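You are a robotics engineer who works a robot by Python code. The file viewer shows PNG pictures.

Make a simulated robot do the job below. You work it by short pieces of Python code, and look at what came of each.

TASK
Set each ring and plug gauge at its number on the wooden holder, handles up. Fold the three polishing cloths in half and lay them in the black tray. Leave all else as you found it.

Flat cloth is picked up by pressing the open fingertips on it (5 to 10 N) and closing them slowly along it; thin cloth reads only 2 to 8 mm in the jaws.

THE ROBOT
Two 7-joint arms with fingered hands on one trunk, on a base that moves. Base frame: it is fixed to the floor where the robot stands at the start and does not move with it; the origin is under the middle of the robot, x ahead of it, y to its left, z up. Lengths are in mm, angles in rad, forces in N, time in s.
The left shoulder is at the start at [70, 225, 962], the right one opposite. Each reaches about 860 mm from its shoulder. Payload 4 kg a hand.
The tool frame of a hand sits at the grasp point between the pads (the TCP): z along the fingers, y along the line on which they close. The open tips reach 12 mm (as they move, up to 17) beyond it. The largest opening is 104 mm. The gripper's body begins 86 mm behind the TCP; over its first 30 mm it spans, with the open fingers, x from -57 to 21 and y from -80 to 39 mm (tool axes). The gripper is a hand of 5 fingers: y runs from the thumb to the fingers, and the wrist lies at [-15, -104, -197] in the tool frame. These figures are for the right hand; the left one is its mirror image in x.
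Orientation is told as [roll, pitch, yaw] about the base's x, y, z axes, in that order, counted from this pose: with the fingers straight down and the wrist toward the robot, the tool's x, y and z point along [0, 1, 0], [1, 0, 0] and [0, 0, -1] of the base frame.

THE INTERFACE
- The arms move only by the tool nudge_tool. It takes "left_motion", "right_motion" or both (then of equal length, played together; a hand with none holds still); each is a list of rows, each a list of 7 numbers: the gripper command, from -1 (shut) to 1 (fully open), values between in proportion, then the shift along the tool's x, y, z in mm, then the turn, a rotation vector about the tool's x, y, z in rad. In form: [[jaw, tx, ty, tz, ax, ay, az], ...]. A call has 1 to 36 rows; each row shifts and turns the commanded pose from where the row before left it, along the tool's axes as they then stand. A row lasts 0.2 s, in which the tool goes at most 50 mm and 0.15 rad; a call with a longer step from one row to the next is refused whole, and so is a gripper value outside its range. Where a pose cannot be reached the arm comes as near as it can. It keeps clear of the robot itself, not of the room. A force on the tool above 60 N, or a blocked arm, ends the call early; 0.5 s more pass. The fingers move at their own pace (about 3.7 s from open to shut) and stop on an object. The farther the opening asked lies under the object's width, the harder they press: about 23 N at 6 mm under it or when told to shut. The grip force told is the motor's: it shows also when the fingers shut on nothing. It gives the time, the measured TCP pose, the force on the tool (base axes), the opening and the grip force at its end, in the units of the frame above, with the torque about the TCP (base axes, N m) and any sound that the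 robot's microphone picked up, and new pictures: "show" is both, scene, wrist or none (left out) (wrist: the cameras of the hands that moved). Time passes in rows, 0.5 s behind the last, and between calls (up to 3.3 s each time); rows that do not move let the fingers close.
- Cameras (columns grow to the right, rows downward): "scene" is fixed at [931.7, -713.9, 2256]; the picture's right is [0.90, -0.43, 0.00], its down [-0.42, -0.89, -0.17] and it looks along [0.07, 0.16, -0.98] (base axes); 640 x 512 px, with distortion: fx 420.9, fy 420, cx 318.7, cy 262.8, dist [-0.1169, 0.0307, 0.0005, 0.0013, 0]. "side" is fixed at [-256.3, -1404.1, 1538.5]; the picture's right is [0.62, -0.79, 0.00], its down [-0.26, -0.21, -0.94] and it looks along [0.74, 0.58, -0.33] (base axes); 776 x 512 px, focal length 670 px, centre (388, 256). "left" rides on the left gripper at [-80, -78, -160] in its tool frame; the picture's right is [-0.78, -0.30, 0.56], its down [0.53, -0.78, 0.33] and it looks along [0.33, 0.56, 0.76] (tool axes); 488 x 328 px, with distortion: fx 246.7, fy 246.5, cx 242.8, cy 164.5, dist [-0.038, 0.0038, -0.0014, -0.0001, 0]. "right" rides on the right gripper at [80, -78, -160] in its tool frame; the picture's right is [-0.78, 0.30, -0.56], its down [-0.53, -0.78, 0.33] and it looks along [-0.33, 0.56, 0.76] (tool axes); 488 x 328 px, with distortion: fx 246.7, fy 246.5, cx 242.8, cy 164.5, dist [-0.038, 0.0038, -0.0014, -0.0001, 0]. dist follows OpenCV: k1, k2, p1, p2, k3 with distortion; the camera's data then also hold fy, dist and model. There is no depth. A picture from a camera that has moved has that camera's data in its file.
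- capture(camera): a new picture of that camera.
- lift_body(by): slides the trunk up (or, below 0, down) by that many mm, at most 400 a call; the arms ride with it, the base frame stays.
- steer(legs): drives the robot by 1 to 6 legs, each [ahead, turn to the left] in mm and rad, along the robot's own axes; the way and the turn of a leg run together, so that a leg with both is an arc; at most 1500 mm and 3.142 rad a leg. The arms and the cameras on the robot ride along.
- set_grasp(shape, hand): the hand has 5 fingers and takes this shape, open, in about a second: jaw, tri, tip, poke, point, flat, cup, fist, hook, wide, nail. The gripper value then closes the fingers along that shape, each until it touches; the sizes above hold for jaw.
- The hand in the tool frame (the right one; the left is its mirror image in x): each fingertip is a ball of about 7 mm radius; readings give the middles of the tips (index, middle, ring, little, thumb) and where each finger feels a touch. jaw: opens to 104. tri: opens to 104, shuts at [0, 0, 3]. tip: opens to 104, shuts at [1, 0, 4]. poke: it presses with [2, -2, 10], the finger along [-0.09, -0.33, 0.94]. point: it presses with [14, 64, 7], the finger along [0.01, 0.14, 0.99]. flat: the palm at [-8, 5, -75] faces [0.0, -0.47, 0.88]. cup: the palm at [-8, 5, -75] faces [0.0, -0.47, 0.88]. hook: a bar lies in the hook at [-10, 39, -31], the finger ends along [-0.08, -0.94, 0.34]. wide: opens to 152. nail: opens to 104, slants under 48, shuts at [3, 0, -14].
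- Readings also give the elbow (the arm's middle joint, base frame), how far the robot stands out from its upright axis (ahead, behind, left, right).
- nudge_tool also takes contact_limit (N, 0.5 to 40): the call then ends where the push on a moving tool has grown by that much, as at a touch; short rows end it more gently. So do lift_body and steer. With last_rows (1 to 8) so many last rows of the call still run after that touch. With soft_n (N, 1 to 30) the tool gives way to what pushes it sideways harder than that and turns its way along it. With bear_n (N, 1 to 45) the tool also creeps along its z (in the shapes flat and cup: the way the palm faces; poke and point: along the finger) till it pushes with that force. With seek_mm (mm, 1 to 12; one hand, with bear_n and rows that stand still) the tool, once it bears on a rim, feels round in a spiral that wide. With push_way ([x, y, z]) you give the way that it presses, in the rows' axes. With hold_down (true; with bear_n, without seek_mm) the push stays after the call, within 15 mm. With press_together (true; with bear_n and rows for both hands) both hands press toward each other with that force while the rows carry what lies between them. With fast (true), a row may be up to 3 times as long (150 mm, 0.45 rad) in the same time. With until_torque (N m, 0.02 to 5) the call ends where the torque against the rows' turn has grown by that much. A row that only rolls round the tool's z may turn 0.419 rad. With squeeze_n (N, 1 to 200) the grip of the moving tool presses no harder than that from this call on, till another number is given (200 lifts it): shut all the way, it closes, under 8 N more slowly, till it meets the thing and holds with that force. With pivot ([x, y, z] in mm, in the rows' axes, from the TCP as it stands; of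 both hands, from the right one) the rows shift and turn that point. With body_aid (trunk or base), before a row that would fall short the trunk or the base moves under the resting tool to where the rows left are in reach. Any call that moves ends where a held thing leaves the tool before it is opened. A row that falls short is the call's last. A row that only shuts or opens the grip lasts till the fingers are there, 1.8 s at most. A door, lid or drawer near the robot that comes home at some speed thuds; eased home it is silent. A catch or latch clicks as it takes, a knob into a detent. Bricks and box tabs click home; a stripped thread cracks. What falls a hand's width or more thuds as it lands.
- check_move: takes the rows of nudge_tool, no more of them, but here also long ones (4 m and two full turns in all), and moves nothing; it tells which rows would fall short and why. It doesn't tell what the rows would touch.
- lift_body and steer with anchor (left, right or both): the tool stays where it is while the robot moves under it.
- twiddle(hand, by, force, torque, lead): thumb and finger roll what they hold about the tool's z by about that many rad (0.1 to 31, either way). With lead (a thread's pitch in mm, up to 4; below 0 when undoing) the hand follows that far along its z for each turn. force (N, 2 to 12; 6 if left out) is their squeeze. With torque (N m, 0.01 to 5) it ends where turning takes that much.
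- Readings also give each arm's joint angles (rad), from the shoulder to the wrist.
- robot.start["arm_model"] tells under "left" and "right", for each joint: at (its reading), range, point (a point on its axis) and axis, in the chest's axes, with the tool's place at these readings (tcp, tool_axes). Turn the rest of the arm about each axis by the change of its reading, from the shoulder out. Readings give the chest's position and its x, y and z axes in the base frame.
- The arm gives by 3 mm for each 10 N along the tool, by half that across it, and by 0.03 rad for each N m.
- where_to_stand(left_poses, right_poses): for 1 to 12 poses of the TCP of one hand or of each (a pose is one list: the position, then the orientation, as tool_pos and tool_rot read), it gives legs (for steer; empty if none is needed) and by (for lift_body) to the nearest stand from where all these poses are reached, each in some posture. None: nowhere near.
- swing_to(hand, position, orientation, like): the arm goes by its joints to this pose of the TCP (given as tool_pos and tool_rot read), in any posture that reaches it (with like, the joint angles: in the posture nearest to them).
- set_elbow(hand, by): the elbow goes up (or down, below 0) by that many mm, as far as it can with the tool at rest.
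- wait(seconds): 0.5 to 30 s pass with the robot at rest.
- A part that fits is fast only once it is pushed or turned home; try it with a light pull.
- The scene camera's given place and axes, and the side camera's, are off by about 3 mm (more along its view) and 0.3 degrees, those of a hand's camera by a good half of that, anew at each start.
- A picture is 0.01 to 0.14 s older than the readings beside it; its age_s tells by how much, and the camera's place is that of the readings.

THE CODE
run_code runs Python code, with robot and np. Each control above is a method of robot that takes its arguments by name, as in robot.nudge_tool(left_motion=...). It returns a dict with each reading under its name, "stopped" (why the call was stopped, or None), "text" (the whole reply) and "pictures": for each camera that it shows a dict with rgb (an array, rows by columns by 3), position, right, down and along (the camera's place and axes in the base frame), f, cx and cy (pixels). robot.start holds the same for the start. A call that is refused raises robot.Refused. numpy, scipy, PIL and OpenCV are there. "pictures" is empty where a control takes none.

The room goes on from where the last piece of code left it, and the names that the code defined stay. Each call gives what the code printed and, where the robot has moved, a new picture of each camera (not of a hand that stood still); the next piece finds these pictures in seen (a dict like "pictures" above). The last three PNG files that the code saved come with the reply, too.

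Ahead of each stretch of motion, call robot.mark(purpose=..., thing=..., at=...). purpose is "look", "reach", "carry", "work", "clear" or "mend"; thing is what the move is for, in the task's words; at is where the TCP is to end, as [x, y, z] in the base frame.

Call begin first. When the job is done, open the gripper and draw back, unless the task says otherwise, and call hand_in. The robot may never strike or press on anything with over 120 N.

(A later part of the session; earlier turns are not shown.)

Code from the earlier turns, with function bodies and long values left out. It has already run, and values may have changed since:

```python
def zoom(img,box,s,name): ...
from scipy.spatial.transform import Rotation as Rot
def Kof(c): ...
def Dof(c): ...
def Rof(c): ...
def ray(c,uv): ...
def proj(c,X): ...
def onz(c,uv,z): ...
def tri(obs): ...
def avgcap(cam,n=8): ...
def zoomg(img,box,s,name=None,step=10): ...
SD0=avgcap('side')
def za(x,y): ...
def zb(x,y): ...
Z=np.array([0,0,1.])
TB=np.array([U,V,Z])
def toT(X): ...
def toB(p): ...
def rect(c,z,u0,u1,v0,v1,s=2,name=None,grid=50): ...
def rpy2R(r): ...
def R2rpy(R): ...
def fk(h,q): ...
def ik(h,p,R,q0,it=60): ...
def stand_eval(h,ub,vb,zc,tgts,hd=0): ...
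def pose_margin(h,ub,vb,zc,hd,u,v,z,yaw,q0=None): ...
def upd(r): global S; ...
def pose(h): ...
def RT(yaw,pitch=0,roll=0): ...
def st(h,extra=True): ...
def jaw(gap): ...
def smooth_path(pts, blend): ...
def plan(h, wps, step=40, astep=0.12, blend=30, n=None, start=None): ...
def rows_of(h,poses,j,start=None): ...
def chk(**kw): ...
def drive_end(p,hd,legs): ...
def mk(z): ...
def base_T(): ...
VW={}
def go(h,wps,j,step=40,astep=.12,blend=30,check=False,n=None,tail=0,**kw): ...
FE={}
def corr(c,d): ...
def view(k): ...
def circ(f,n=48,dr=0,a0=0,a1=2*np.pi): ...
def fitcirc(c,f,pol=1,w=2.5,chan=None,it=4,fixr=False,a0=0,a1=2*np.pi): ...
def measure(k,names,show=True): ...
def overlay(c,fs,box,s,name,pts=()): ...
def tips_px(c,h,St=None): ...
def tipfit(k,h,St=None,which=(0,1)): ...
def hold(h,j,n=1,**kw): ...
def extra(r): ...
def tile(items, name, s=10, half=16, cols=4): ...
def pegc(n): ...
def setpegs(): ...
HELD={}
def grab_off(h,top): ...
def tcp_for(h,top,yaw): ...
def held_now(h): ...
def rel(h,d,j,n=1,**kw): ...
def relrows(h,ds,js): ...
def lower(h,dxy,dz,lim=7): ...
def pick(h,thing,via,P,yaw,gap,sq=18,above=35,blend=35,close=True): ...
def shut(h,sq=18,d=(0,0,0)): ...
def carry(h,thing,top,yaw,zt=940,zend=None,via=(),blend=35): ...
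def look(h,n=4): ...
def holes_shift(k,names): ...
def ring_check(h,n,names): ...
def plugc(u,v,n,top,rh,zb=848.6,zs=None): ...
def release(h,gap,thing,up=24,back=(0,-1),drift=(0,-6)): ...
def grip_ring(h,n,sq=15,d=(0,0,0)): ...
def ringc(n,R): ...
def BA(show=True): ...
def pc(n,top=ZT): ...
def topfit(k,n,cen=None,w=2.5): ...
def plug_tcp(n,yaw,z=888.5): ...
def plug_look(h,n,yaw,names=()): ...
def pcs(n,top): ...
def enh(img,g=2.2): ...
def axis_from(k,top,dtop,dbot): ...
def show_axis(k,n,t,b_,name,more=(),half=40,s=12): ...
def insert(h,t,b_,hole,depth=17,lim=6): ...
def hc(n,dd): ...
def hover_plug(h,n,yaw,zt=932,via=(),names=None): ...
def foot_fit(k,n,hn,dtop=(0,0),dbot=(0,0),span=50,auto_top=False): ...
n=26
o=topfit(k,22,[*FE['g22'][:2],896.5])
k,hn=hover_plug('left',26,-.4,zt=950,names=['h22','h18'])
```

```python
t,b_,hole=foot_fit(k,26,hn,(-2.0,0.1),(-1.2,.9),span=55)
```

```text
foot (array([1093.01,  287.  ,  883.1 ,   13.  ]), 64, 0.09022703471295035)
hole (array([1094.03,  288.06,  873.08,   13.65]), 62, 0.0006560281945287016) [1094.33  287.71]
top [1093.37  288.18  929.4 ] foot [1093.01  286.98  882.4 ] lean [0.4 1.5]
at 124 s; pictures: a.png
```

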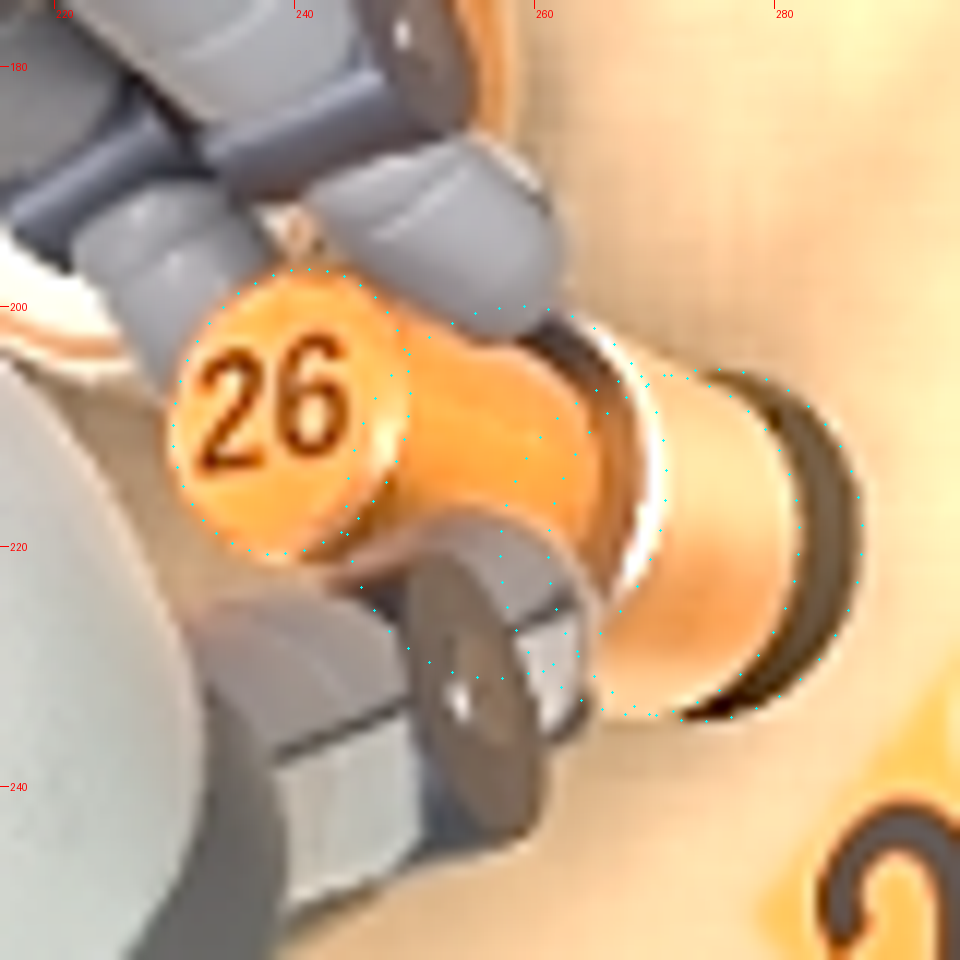

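```python
insert('left',t,b_,hole,depth=16.8)
```

```text
['left_touch: [[-5.6, 7.2, 4.4], [7.1, 7.8, 3.1], -, -, [0.7, -9.1, 3.1]]']
left T [1095.8  287.1  897.2] rot [0.002, -0.024, -0.399] F(uvz) [-0.2 -0.9  1.5] gap 12.0 grip 11.2 stop None t 125.2
top now [1094.   288.4  904.2] depth 16.8
at 125 s; pictures: scene, left, side
```

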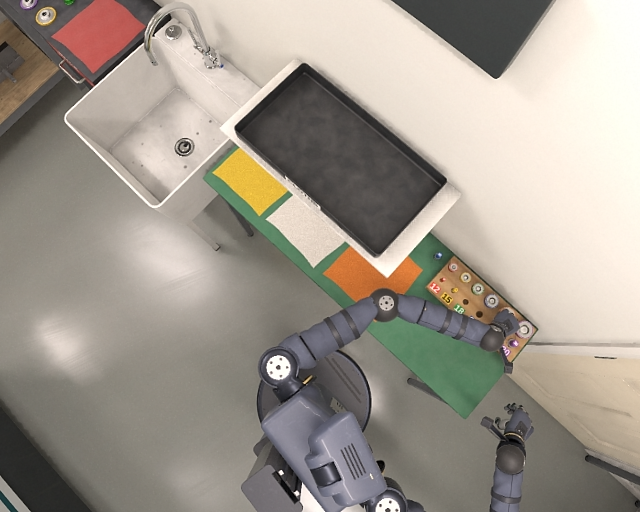

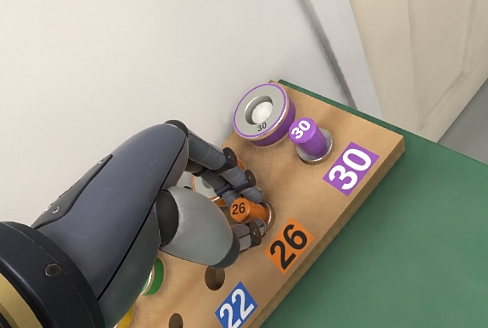

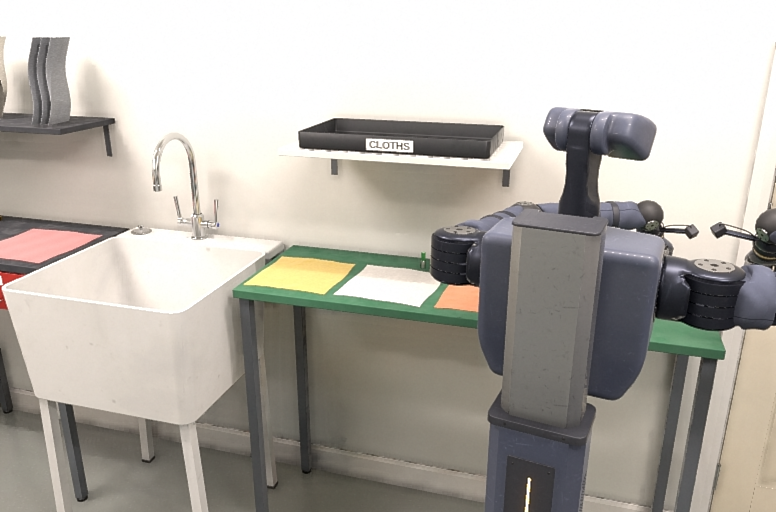

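```python
release('left',25,'plug gauge 26',up=28,back=(0,0),drift=(0,0))
P_=np.array([*FE['g22'][:2],889.5])+[.2,-.5,0]
pick('left','plug gauge 22',[((1070,290,932),-.35),((850,332,930),.3)],P_,.35,30,above=25)
k=look('left'); n=22; o=topfit(k,n); print(k,o,P_-toT(pose('left')[0]))
show_axis(k,n,np.array(FE[f'g{n}'][:3]),np.array(FE[f'g{n}'][:3])-[0,0,47],'a.png')
```

```text
left T [1096.   287.4  925.7] rot [0.002, -0.024, -0.399] F(uvz) [ 0.9 -1.1 -0.8] gap 25.7 grip 0.1 stop None t 127.4
left T [797.2 342.5 889.1] rot [-0.002, 0.0, 0.344] F(uvz) [1.  0.3 0.7] gap 29.2 grip 0.0 stop None t 130.1
[]
L10 (array([797.12, 342.3 , 896.5 ,   7.84]), 49, 0.16041785444252543) [ 0.32 -0.78  0.4 ]
at 130 s; pictures: scene, left, side, a.png
```

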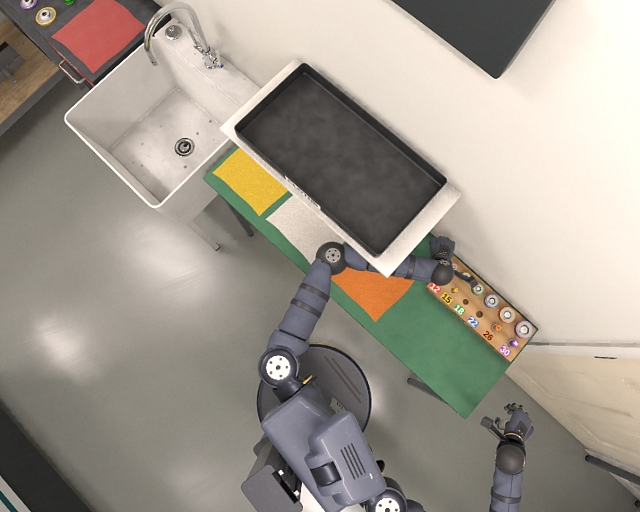

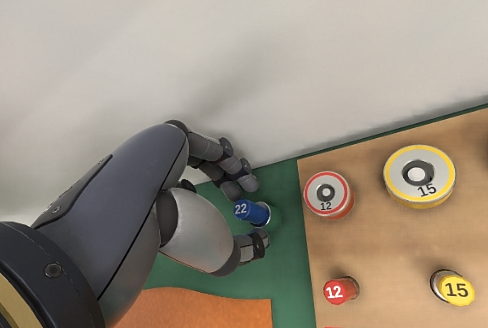

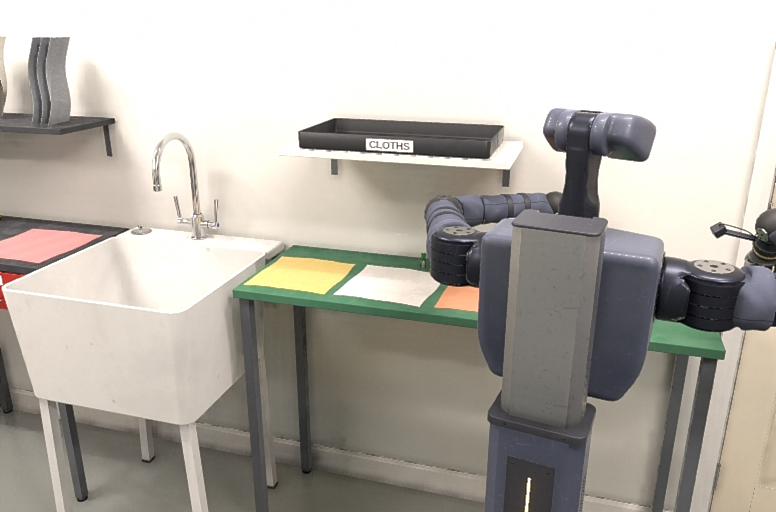

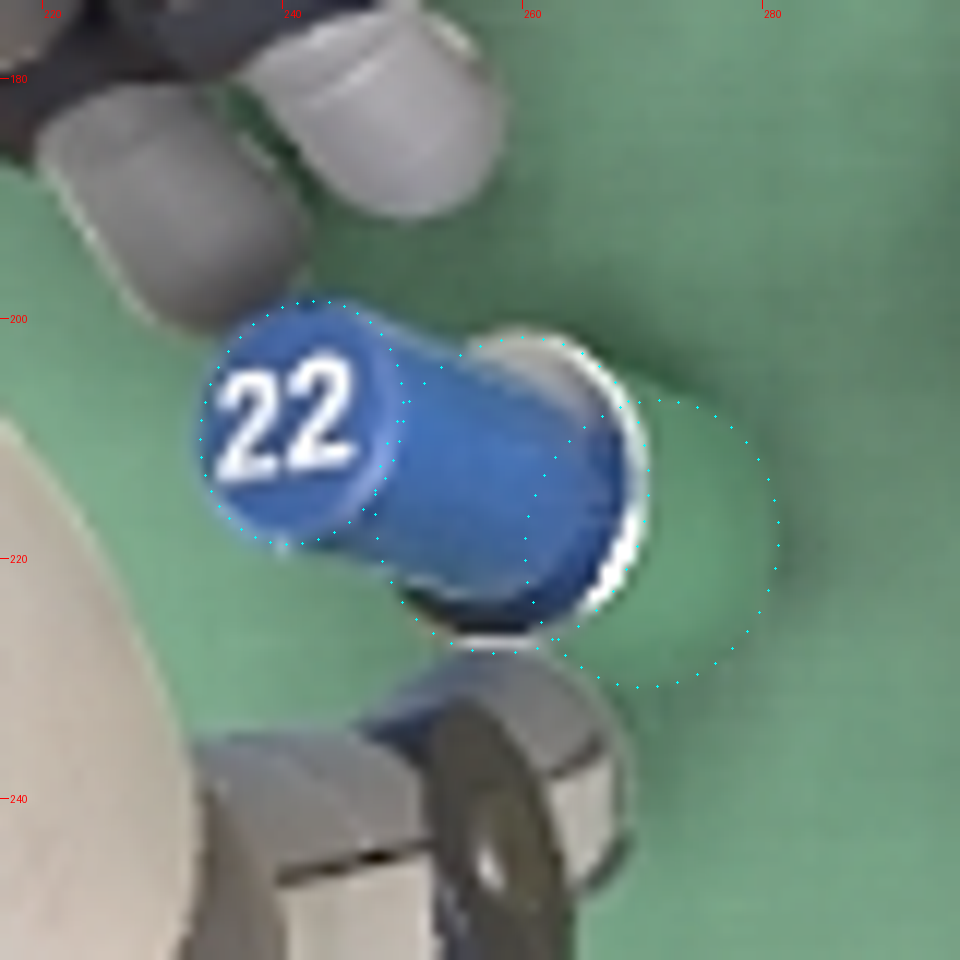

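```python
shut('left',10); grab_off('left',[797.15,342.3,896.5])
k,hn=hover_plug('left',22,-.2,zt=952,names=['h18'])
```

```text
left T [796.9 341.9 888.6] rot [-0.002, 0.0, 0.344] F(uvz) [1.7 0.5 0.3] gap 8.8 grip 10.5 stop None t 131.8
   q [1.539, 0.518, -1.564, 1.381, 0.909, -1.435, 1.412] elbow [ 564.   59. 1091.] chest [ 874. -361. 1100.]
['left_mean force: [1.12, -1.07, 0.27]', 'left_touch: [[-5.8, 5.1, 4.2], [4.7, 6.3, 3.9], -, -, [-0.4, -6.2, 1.6]]', 'right_mean force: [-0.9, 1.71, -1.31]']
held offset (tool) [-0.4   0.29 -7.9 ]
left T [1027.   287.9  920.9] rot [-0.002, 0.005, -0.193] F(uvz) [ 0.6 -0.4  0.3] gap 8.8 grip 10.0 stop None t 134.2
   q [1.588, 0.089, -1.536, 1.176, 1.007, -1.3, 1.119] elbow [ 705.   71. 1106.] chest [ 875. -361. 1100.]
['left_touch: [[-6.5, 5.0, 3.7], [5.7, 6.4, 3.0], -, -, [-0.7, -6.7, 2.2]]']
L11
[1027.45  288.18  928.8 ] [[-10.2, 8.9, 3.5], [8.6, 9.0, 2.7], [24.5, -4.4, -65.3], [36.6, -6.5, -70.5], [1.8, -12.5, 2.0]]
at 134 s; pictures: scene, left, side, a.png
```

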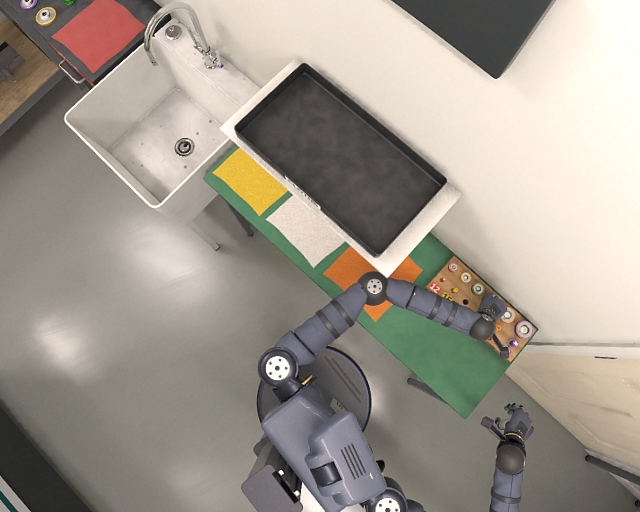

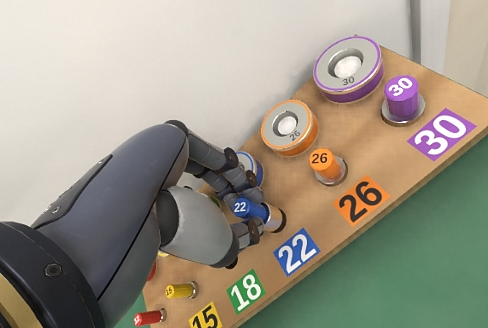

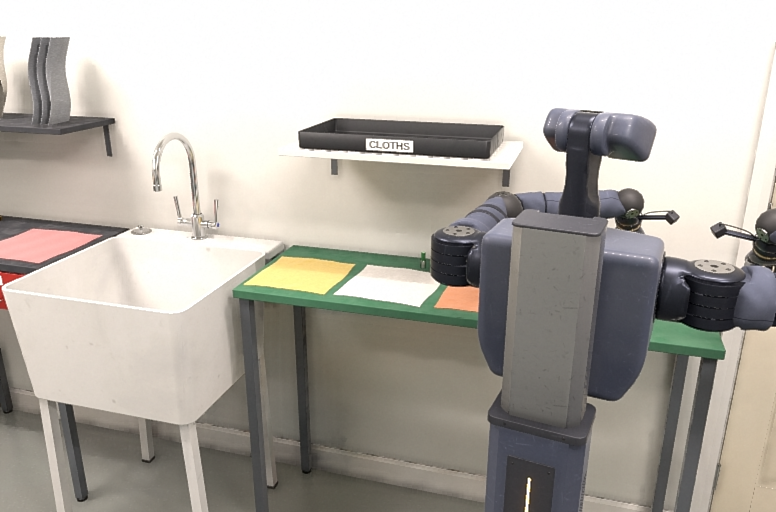

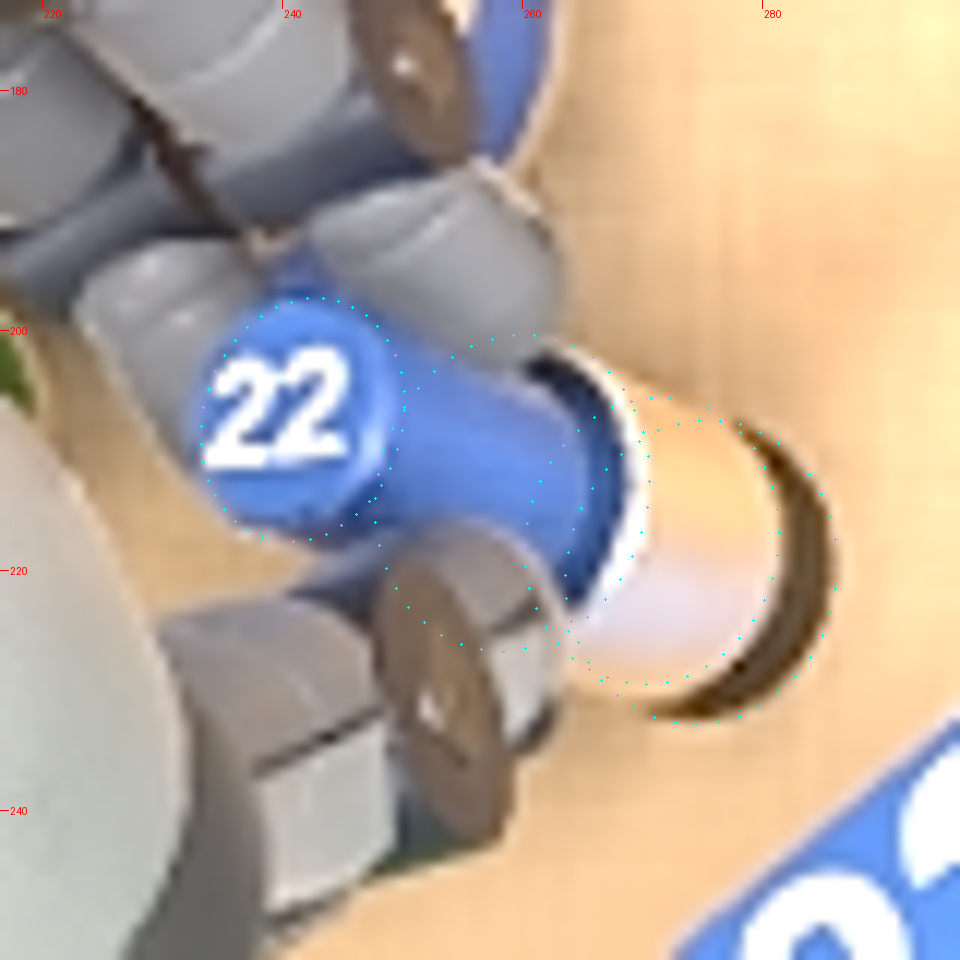

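```python
t,b_,hole=foot_fit(k,22,hn,(-.9,-.4),(-.1,.6),span=55)
if np.linalg.norm((t-b_)[:2])<3.5 and np.linalg.norm(hole-FE['h22'][:2])<1: insert('left',t,b_,hole,depth=16.8)
```

```text
foot (array([1027.21,  287.24,  882.5 ,   11.  ]), 64, 0.006639654997271371)
hole (array([1026.43,  287.88,  873.08,   11.65]), 64, 0.09233066009777069) [1026.65  287.54]
top [1026.98  288.96  928.8 ] foot [1027.21  287.21  881.8 ] lean [-0.3  2.1]
['left_touch: [[-6.2, 6.2, 4.1], [4.6, 5.8, 5.1], -, -, [-0.4, -8.2, 2.1]]', "stopped in row 5 (left hand): the force on the tool changed by as much as was asked; the commanded pose now lies on the row's line, as far along as the tool got"]
left T [1026.5  287.8  910.7] rot [0.009, -0.038, -0.195] F(uvz) [ 0.7 -0.4  0.7] gap 9.0 grip 9.6 stop stopped in row 5 (left hand): the force on the tool changed by as much as was asked; the commanded pose now lies on the row's line, as far along as the tool got t 135.8
top now [1026.5  288.5  918.6] depth 2.4
at 136 s; pictures: scene, left, side, a.png
```

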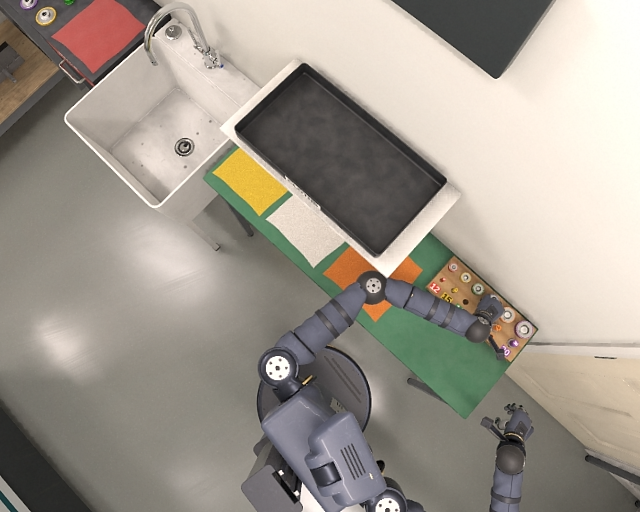

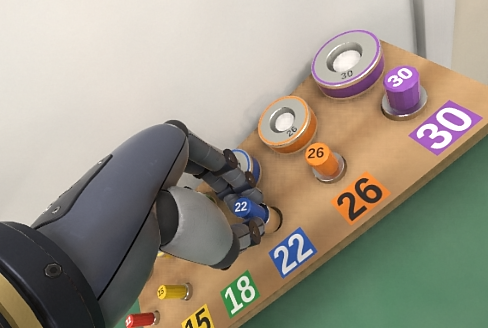

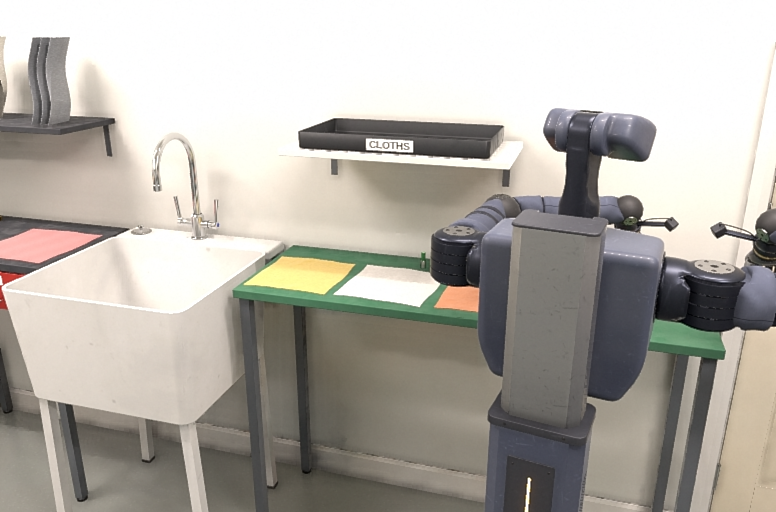

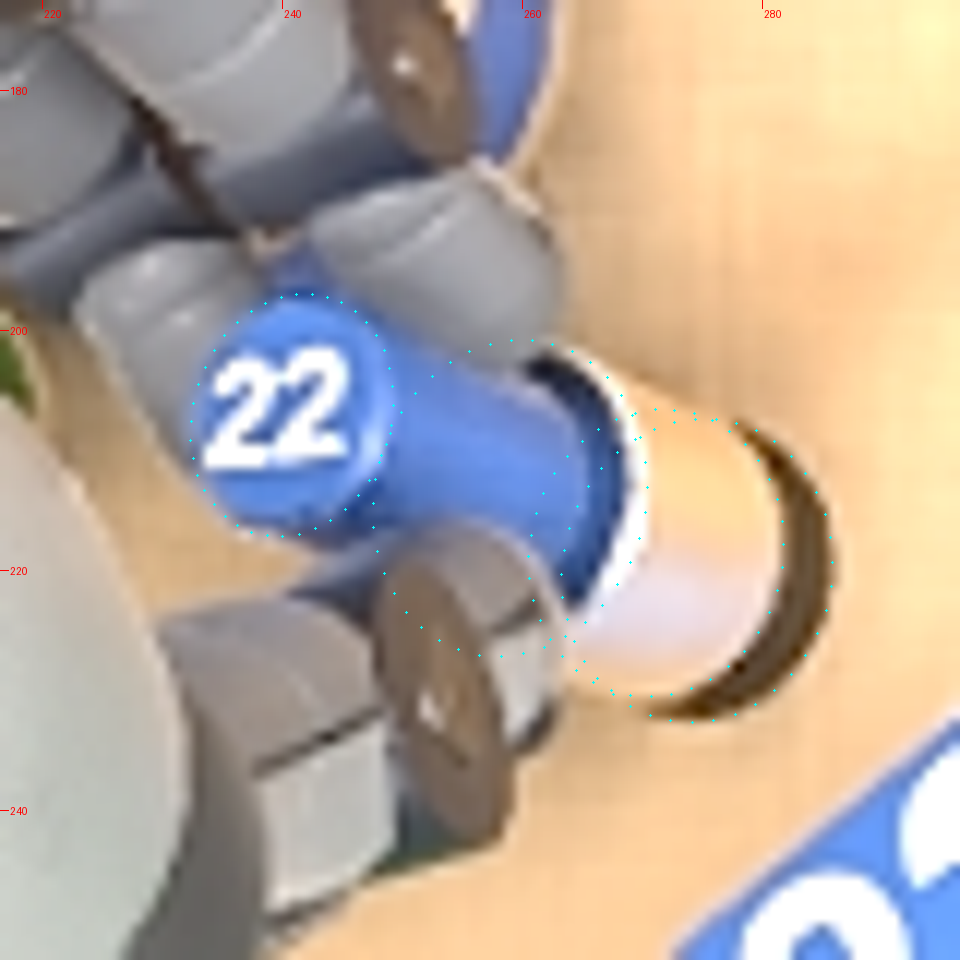

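```python
k=look('left',8); hn=held_now('left'); print(k,hn)
show_axis(k,22,hn,hn-[0,0,47],'a.png',[FE['h22']])
c=view(k); zoomg(c['rgb'],(225,180,305,260),12,'b.png')
```

```text
L12 [1026.52  288.48  918.64]
at 136 s; pictures: a.png, b.png
```

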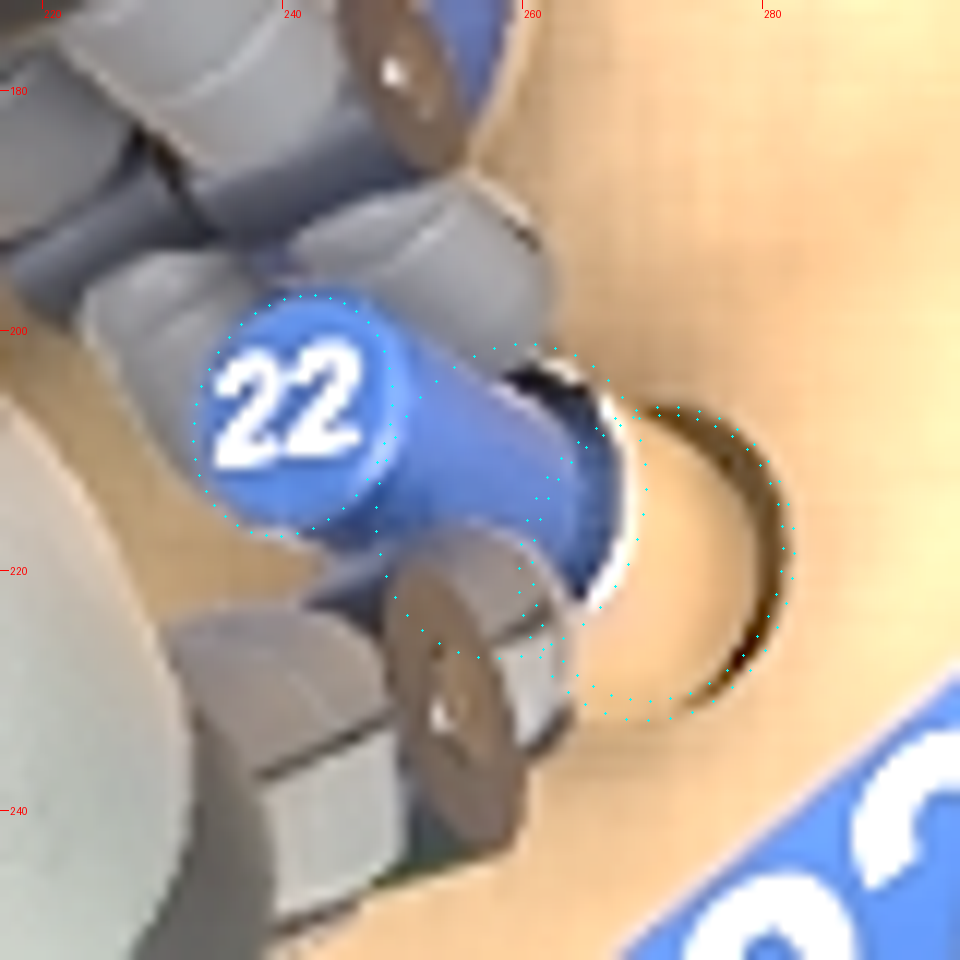

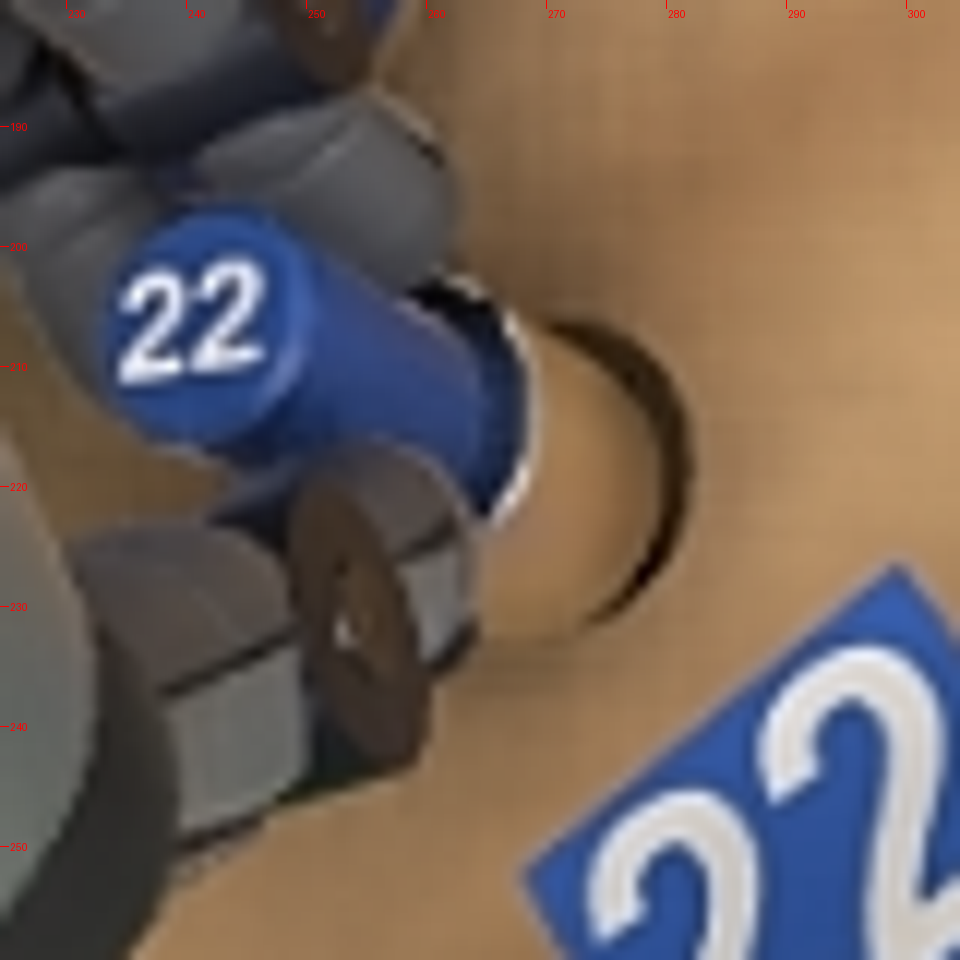

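```python
for dz in(0,2):
    h2=hn+[0,0,dz]; c=view(k); dt=proj(c,toB(hn))-proj(c,toB(h2))+[.7,-.5]; db=proj(c,toB(hn-[0,0,47]))-proj(c,toB(h2-[0,0,47]))+[-2.3,1.2]
    t,b_,hole=foot_fit(k,22,h2,dt,db,span=50)
```

```text
foot (array([1024.15,  288.61,  872.34,   11.  ]), 58, 0.10450667914521006)
hole (array([1026.37,  287.91,  873.08,   11.65]), 52, 0.09319948231289565) [1026.65  287.54]
top [1027.22  288.39  918.64] foot [1024.1   288.62  871.64] lean [ 3.8 -0.3]
foot (array([1024.74,  287.68,  874.34,   11.  ]), 58, 0.09516501273019262)
hole (array([1026.37,  287.91,  873.08,   11.65]), 52, 0.09319948231289565) [1026.65  287.54]
top [1028.08  287.06  920.64] foot [1024.69  287.69  873.64] lean [ 4.1 -0.8]
at 136 s; pictures: a.png
```

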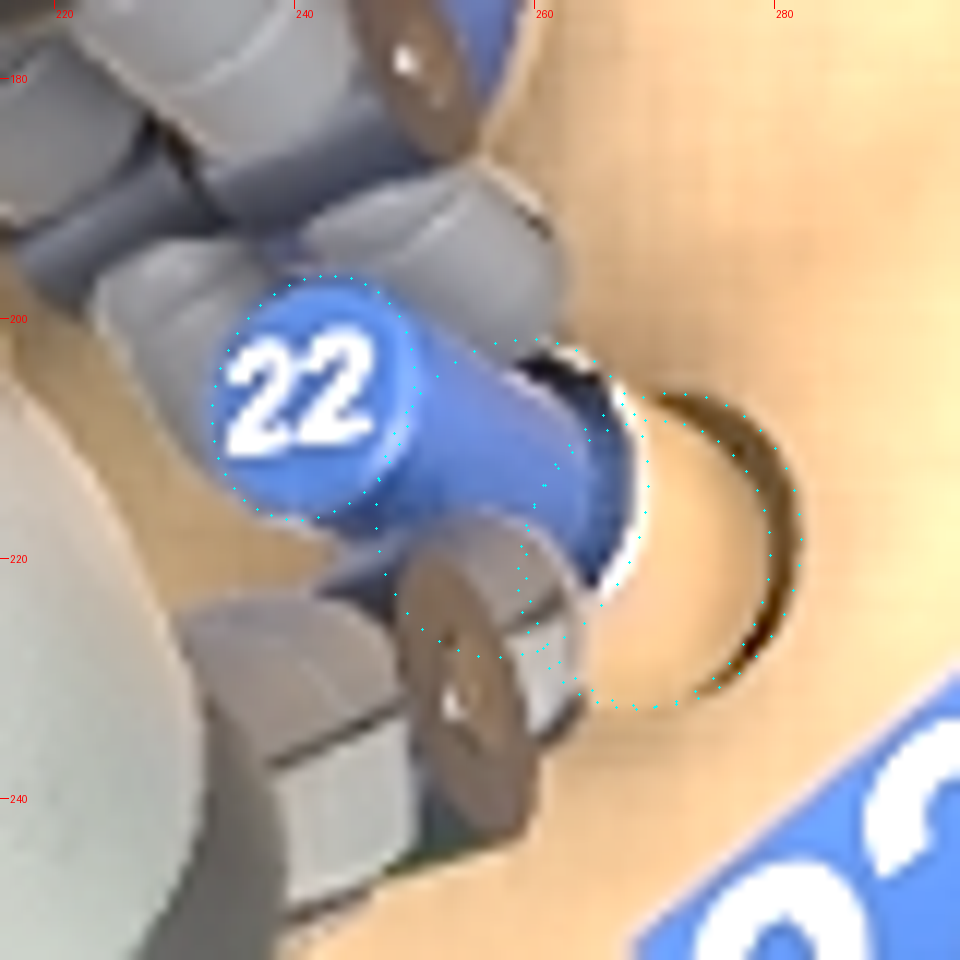

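```python
t=np.array([1027.9,287.4,920.1]); b_=np.array([1024.55,287.9,873.2])
def align(h,t,b_,target):
    p,R=pose(h); a=(t-b_)/np.linalg.norm(t-b_); aB=a@TB; w=np.cross(aB,Z); Q=Rot.from_rotvec(w).as_matrix()
    HELD[h]=R.T@(toB(t)-p); p1=toB(target)+Q@(p-toB(b_))
    ps=[(p+Z*(target[2]-b_[2]),R),(p1,Q@R)]
    r=upd(robot.nudge_tool(**{h+'_motion':rows_of(h,ps,-1)})); extra(r); st(h,False)
robot.mark(purpose='mend',thing='plug gauge 22',at=toB([1026.5,287.8,897]).tolist())
align('left',t,b_,np.array([1026.4,287.9,877.]))
k=look('left',8); hn=held_now('left'); print(k,hn)
show_axis(k,22,hn,hn-[0,0,47],'a.png',[FE['h22']])
```

```text
['left_touch: [[-6.4, 5.0, 4.5], [5.3, 6.1, 4.8], -, -, [0.7, -8.1, 1.9]]']
left T [1024.4  288.7  914.1] rot [-0.056, -0.035, -0.193] F(uvz) [ 1.  -0.9 -0.8] gap 8.8 grip 10.8 stop None t 136.5
L13 [1025.2   288.48  923.57]
at 137 s; pictures: scene, left, side, a.png
```

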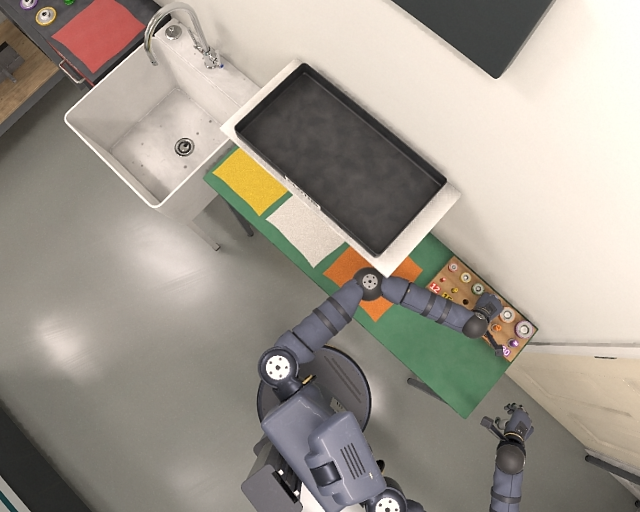

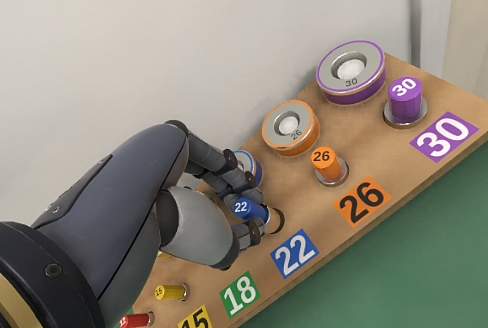

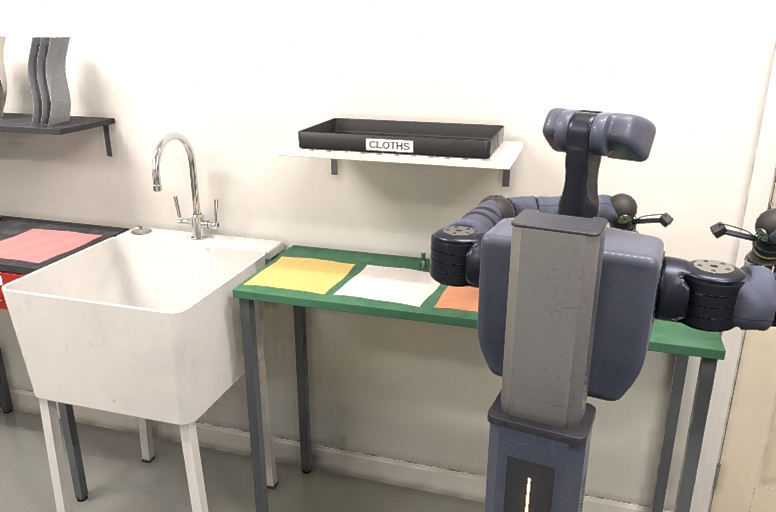

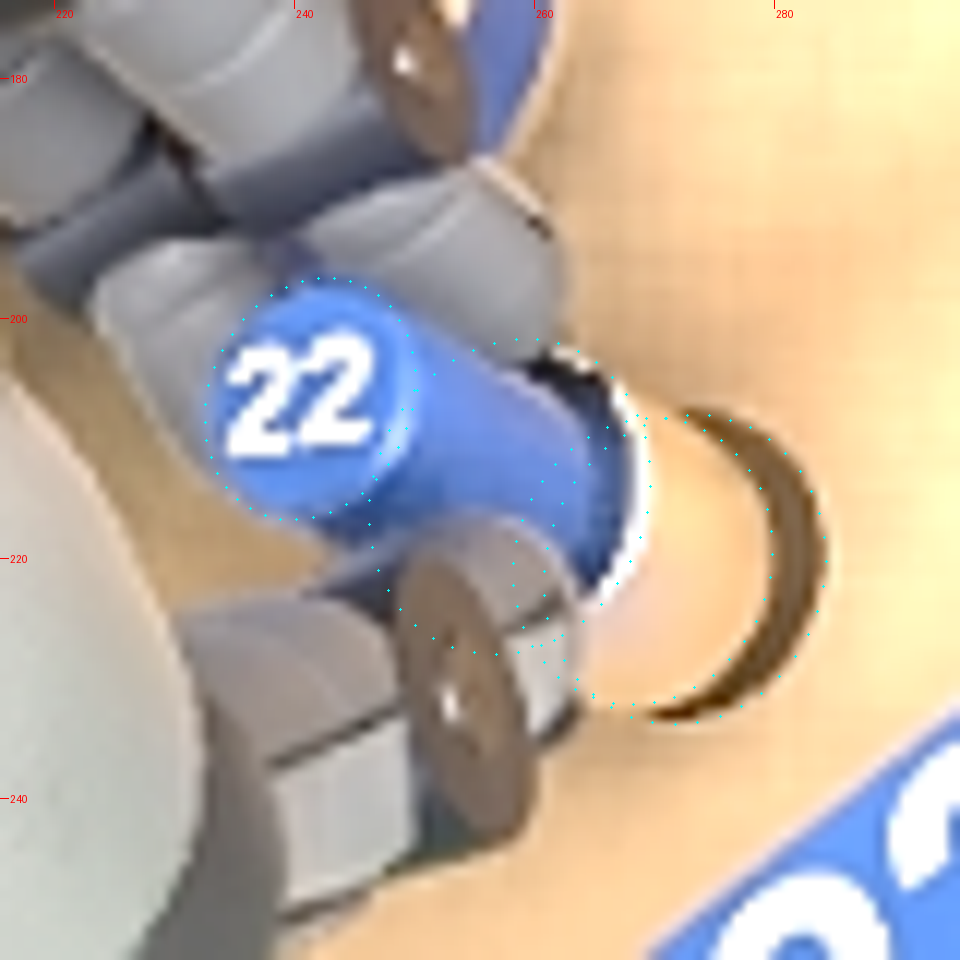

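```python
t,b_,hole=foot_fit(k,22,hn,(.3,-.1),(0,0),span=50)
d=hole-b_[:2]; print('shift',d)
ds=[[d[0],d[1],-1],[0,0,-1]]+[[0,0,-(b_[2]-1-2-(873.1-16.8))/4]]*4
r=upd(robot.nudge_tool(left_motion=relrows('left',ds,[-1]*6),contact_limit=6)); extra(r); st('left',False); print(held_now('left'))
```

```text
foot (array([1024.8 ,  288.07,  877.27,   11.  ]), 64, 0.09115964227744922)
hole (array([1026.69,  287.88,  873.08,   11.65]), 61, 0.09147651135696222) [1026.65  287.54]
top [1025.45  288.38  923.57] foot [1024.79  288.07  876.57] lean [0.8 0.4]
shift [ 1.9  -0.18]
['left_touch: [[-5.9, 5.2, 4.5], [4.9, 6.1, 5.4], -, -, [0.7, -8.4, 2.6]]']
left T [1027.2  287.9  895.8] rot [-0.056, -0.037, -0.192] F(uvz) [-0.6 -0.3  2.1] gap 7.8 grip 9.9 stop None t 138.1
[1028.01  287.68  905.27]
at 138 s; pictures: scene, left, side, a.png
```

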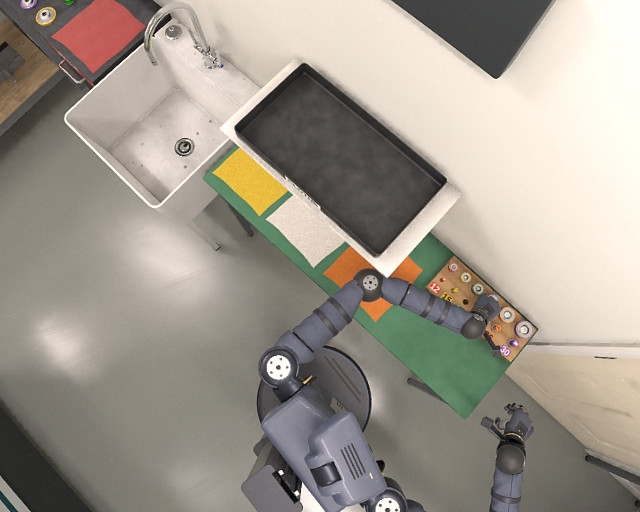

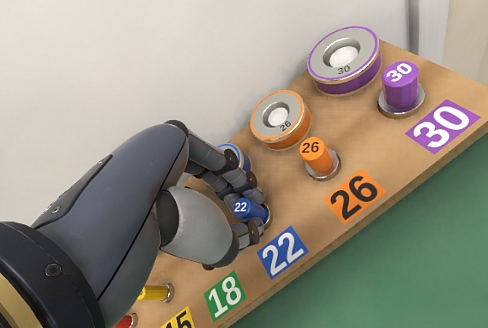

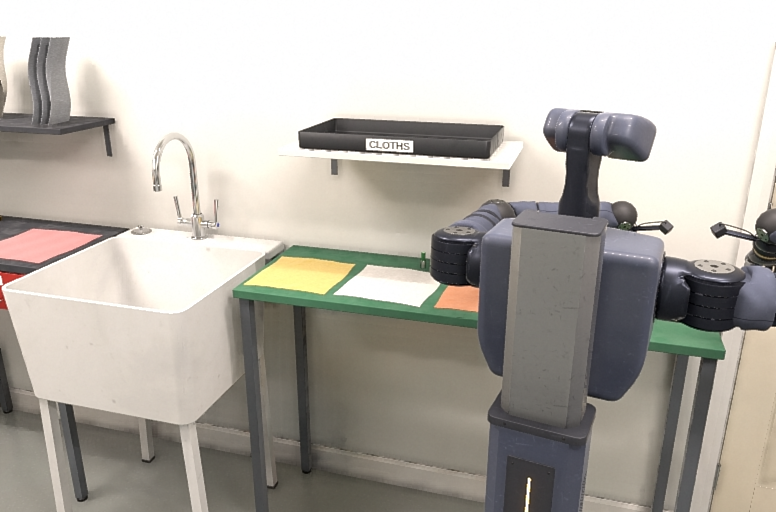

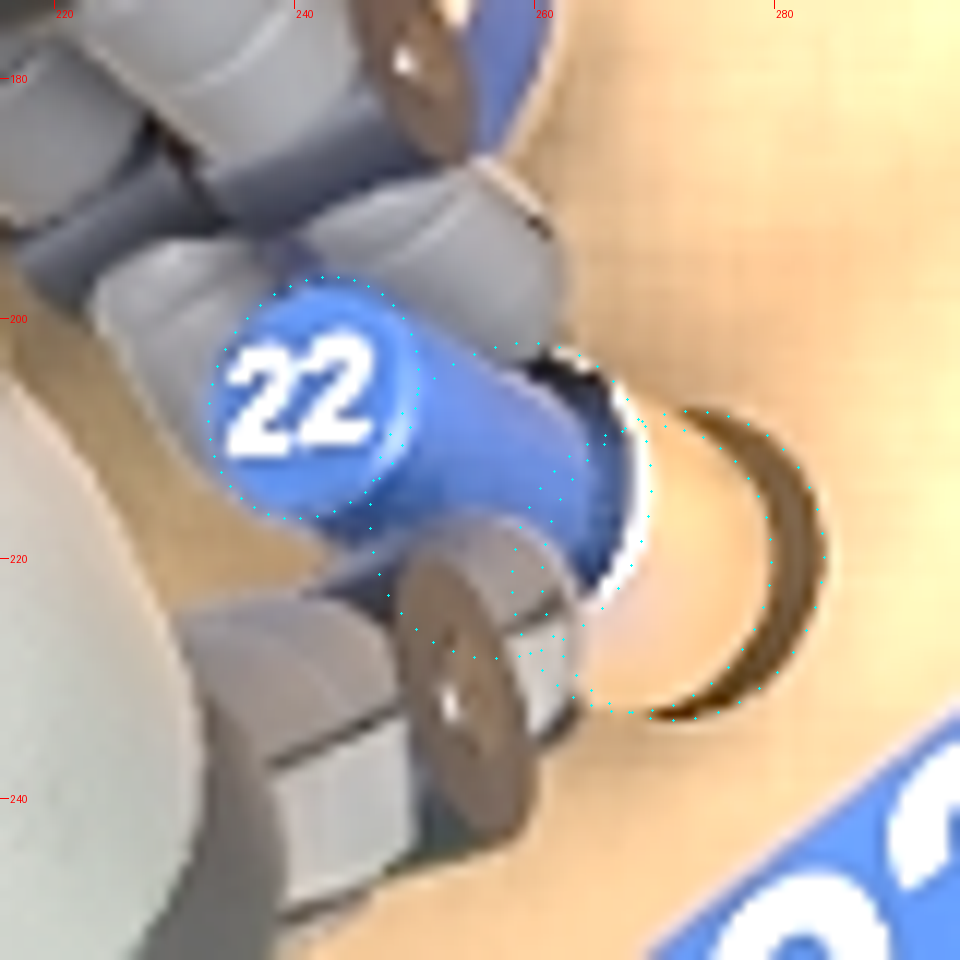

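```python
eo=FE['g26'][:3]-toT(onz(SD0,(513.4,256.9),896.5)); eb=FE['g22'][:3]-toT(onz(SD0,(543,260.0),896.5)); g=toT(onz(SD0,(422.4,252.0),896.5)); print(eo,eb,g)
g=g+(eo+eb)/2; FE['g18']=[g[0],g[1],896.5,6.3]; print(g)
release('left',23,'plug gauge 22',up=28,back=(0,0),drift=(0,0))
robot.mark(purpose='reach',thing='plug gauge 18',at=toB([g[0],g[1],889]).tolist())
go('left',[((1000,290,932),-.15),((g[0],g[1]-2,928),.3),((g[0],g[1]-2,918),.3)],jaw(30),check=True,step=45); st('left')
k=look('left'); print(k); zoomg(VW[k]['rgb'],(120,100,420,328),4,'a.png',20); print(proj(view(k),toB(g)))
```

```text
[ 1.35 -3.01  0.  ] [ 1.25 -2.25  0.  ] [453.27 313.11 896.5 ]
[454.57 310.48 896.5 ]
left T [1026.9  287.4  922.8] rot [-0.056, -0.037, -0.192] F(uvz) [ 0.8 -1.9 -1.4] gap 21.2 grip 0.1 stop None t 140.1
["left joints allow a turn about the tool's z of: [1.571, -1.92]"]
left T [454.4 309.3 916. ] rot [-0.007, 0.002, 0.297] F(uvz) [ 1.5 -1.8  0.5] gap 26.9 grip 0.1 stop None t 143.3
   q [1.545, 1.262, -1.496, 1.475, 1.14, -1.119, 0.754] elbow [ 377.  -91. 1099.] chest [ 874. -361. 1100.]
L14
[258.98 213.03]
at 143 s; pictures: scene, left, side, a.png
```

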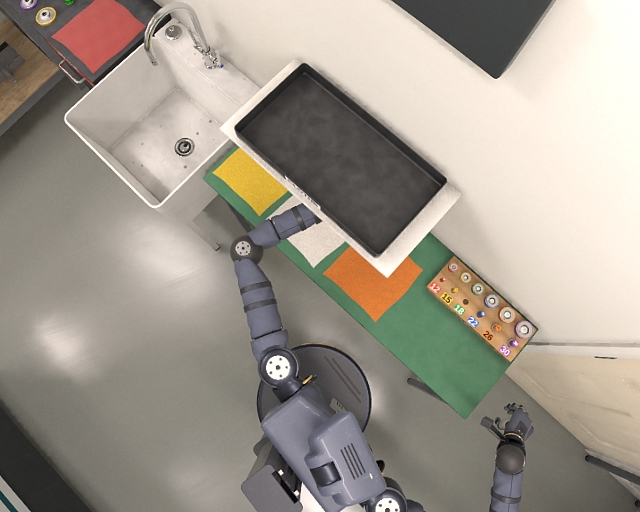

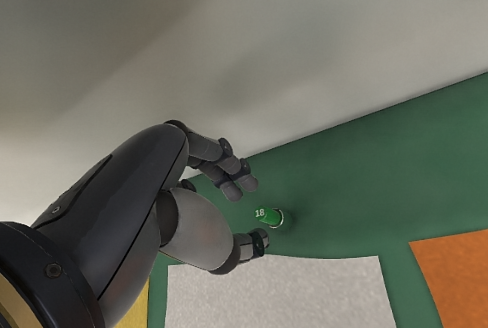

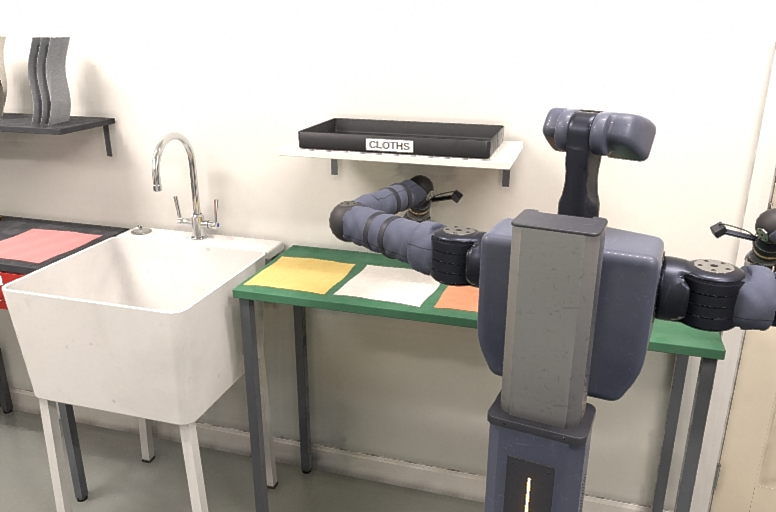

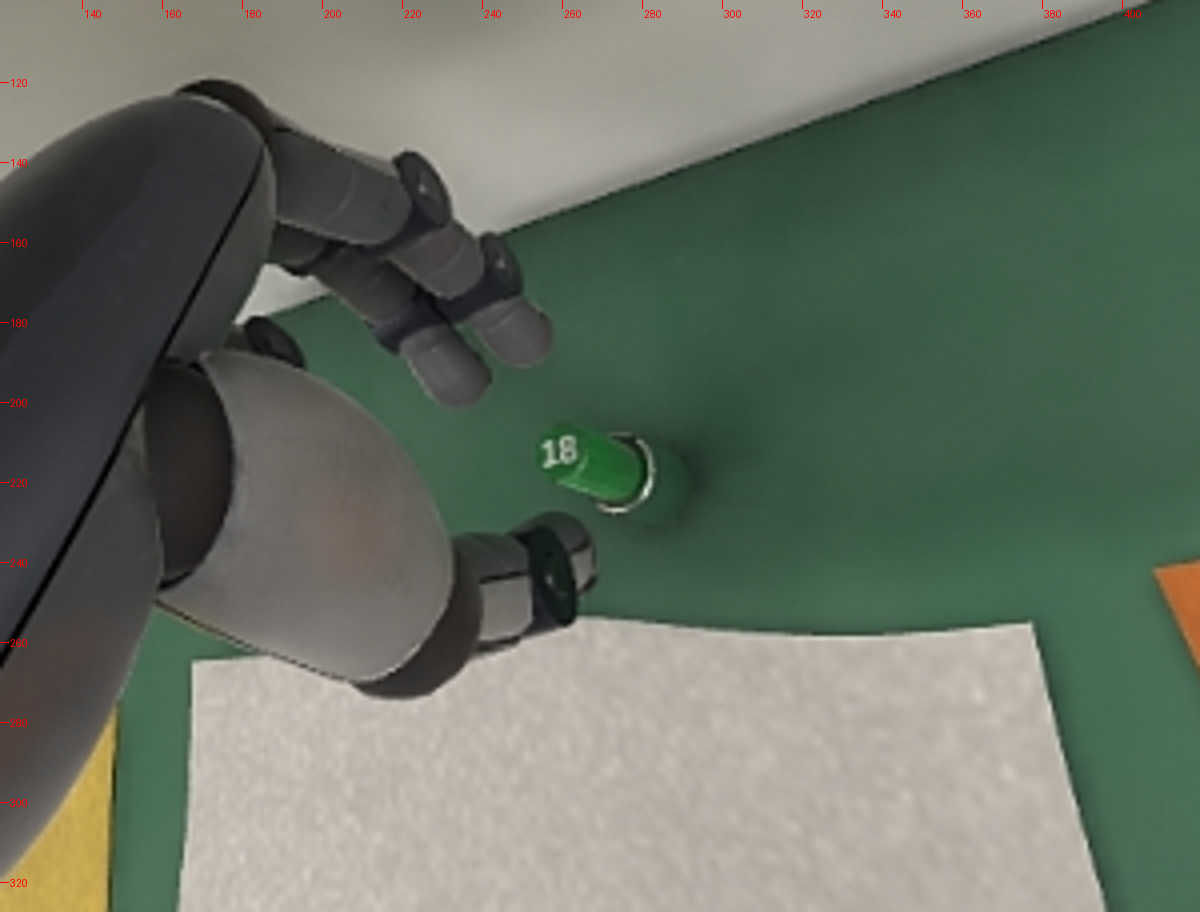

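```python
g=toT(onz(view(k),(259.9,212.5),896.5)); print(g); FE['g18'][:2]=list(g[:2])
P_=plug_tcp(18,.3,889)
go('left',[(P_+[0,0,14],.3),(P_,.3)],jaw(27),step=14); st('left',False)
k=look('left',6); n=18; print(k,P_-toT(pose('left')[0]))
show_axis(k,n,np.array(FE[f'g{n}'][:3]),np.array(FE[f'g{n}'][:3])-[0,0,47],'a.png')
```

```text
[455.49 310.76 896.5 ]
["left joints allow a turn about the tool's z of: [1.571, -1.92]"]
left T [455.6 309.8 889.4] rot [0.005, -0.004, 0.299] F(uvz) [-0.5 -1.5  1.9] gap 25.4 grip 0.1 stop None t 144.3
L15 [ 0.26 -0.26 -0.4 ]
at 144 s; pictures: scene, left, side, a.png
```

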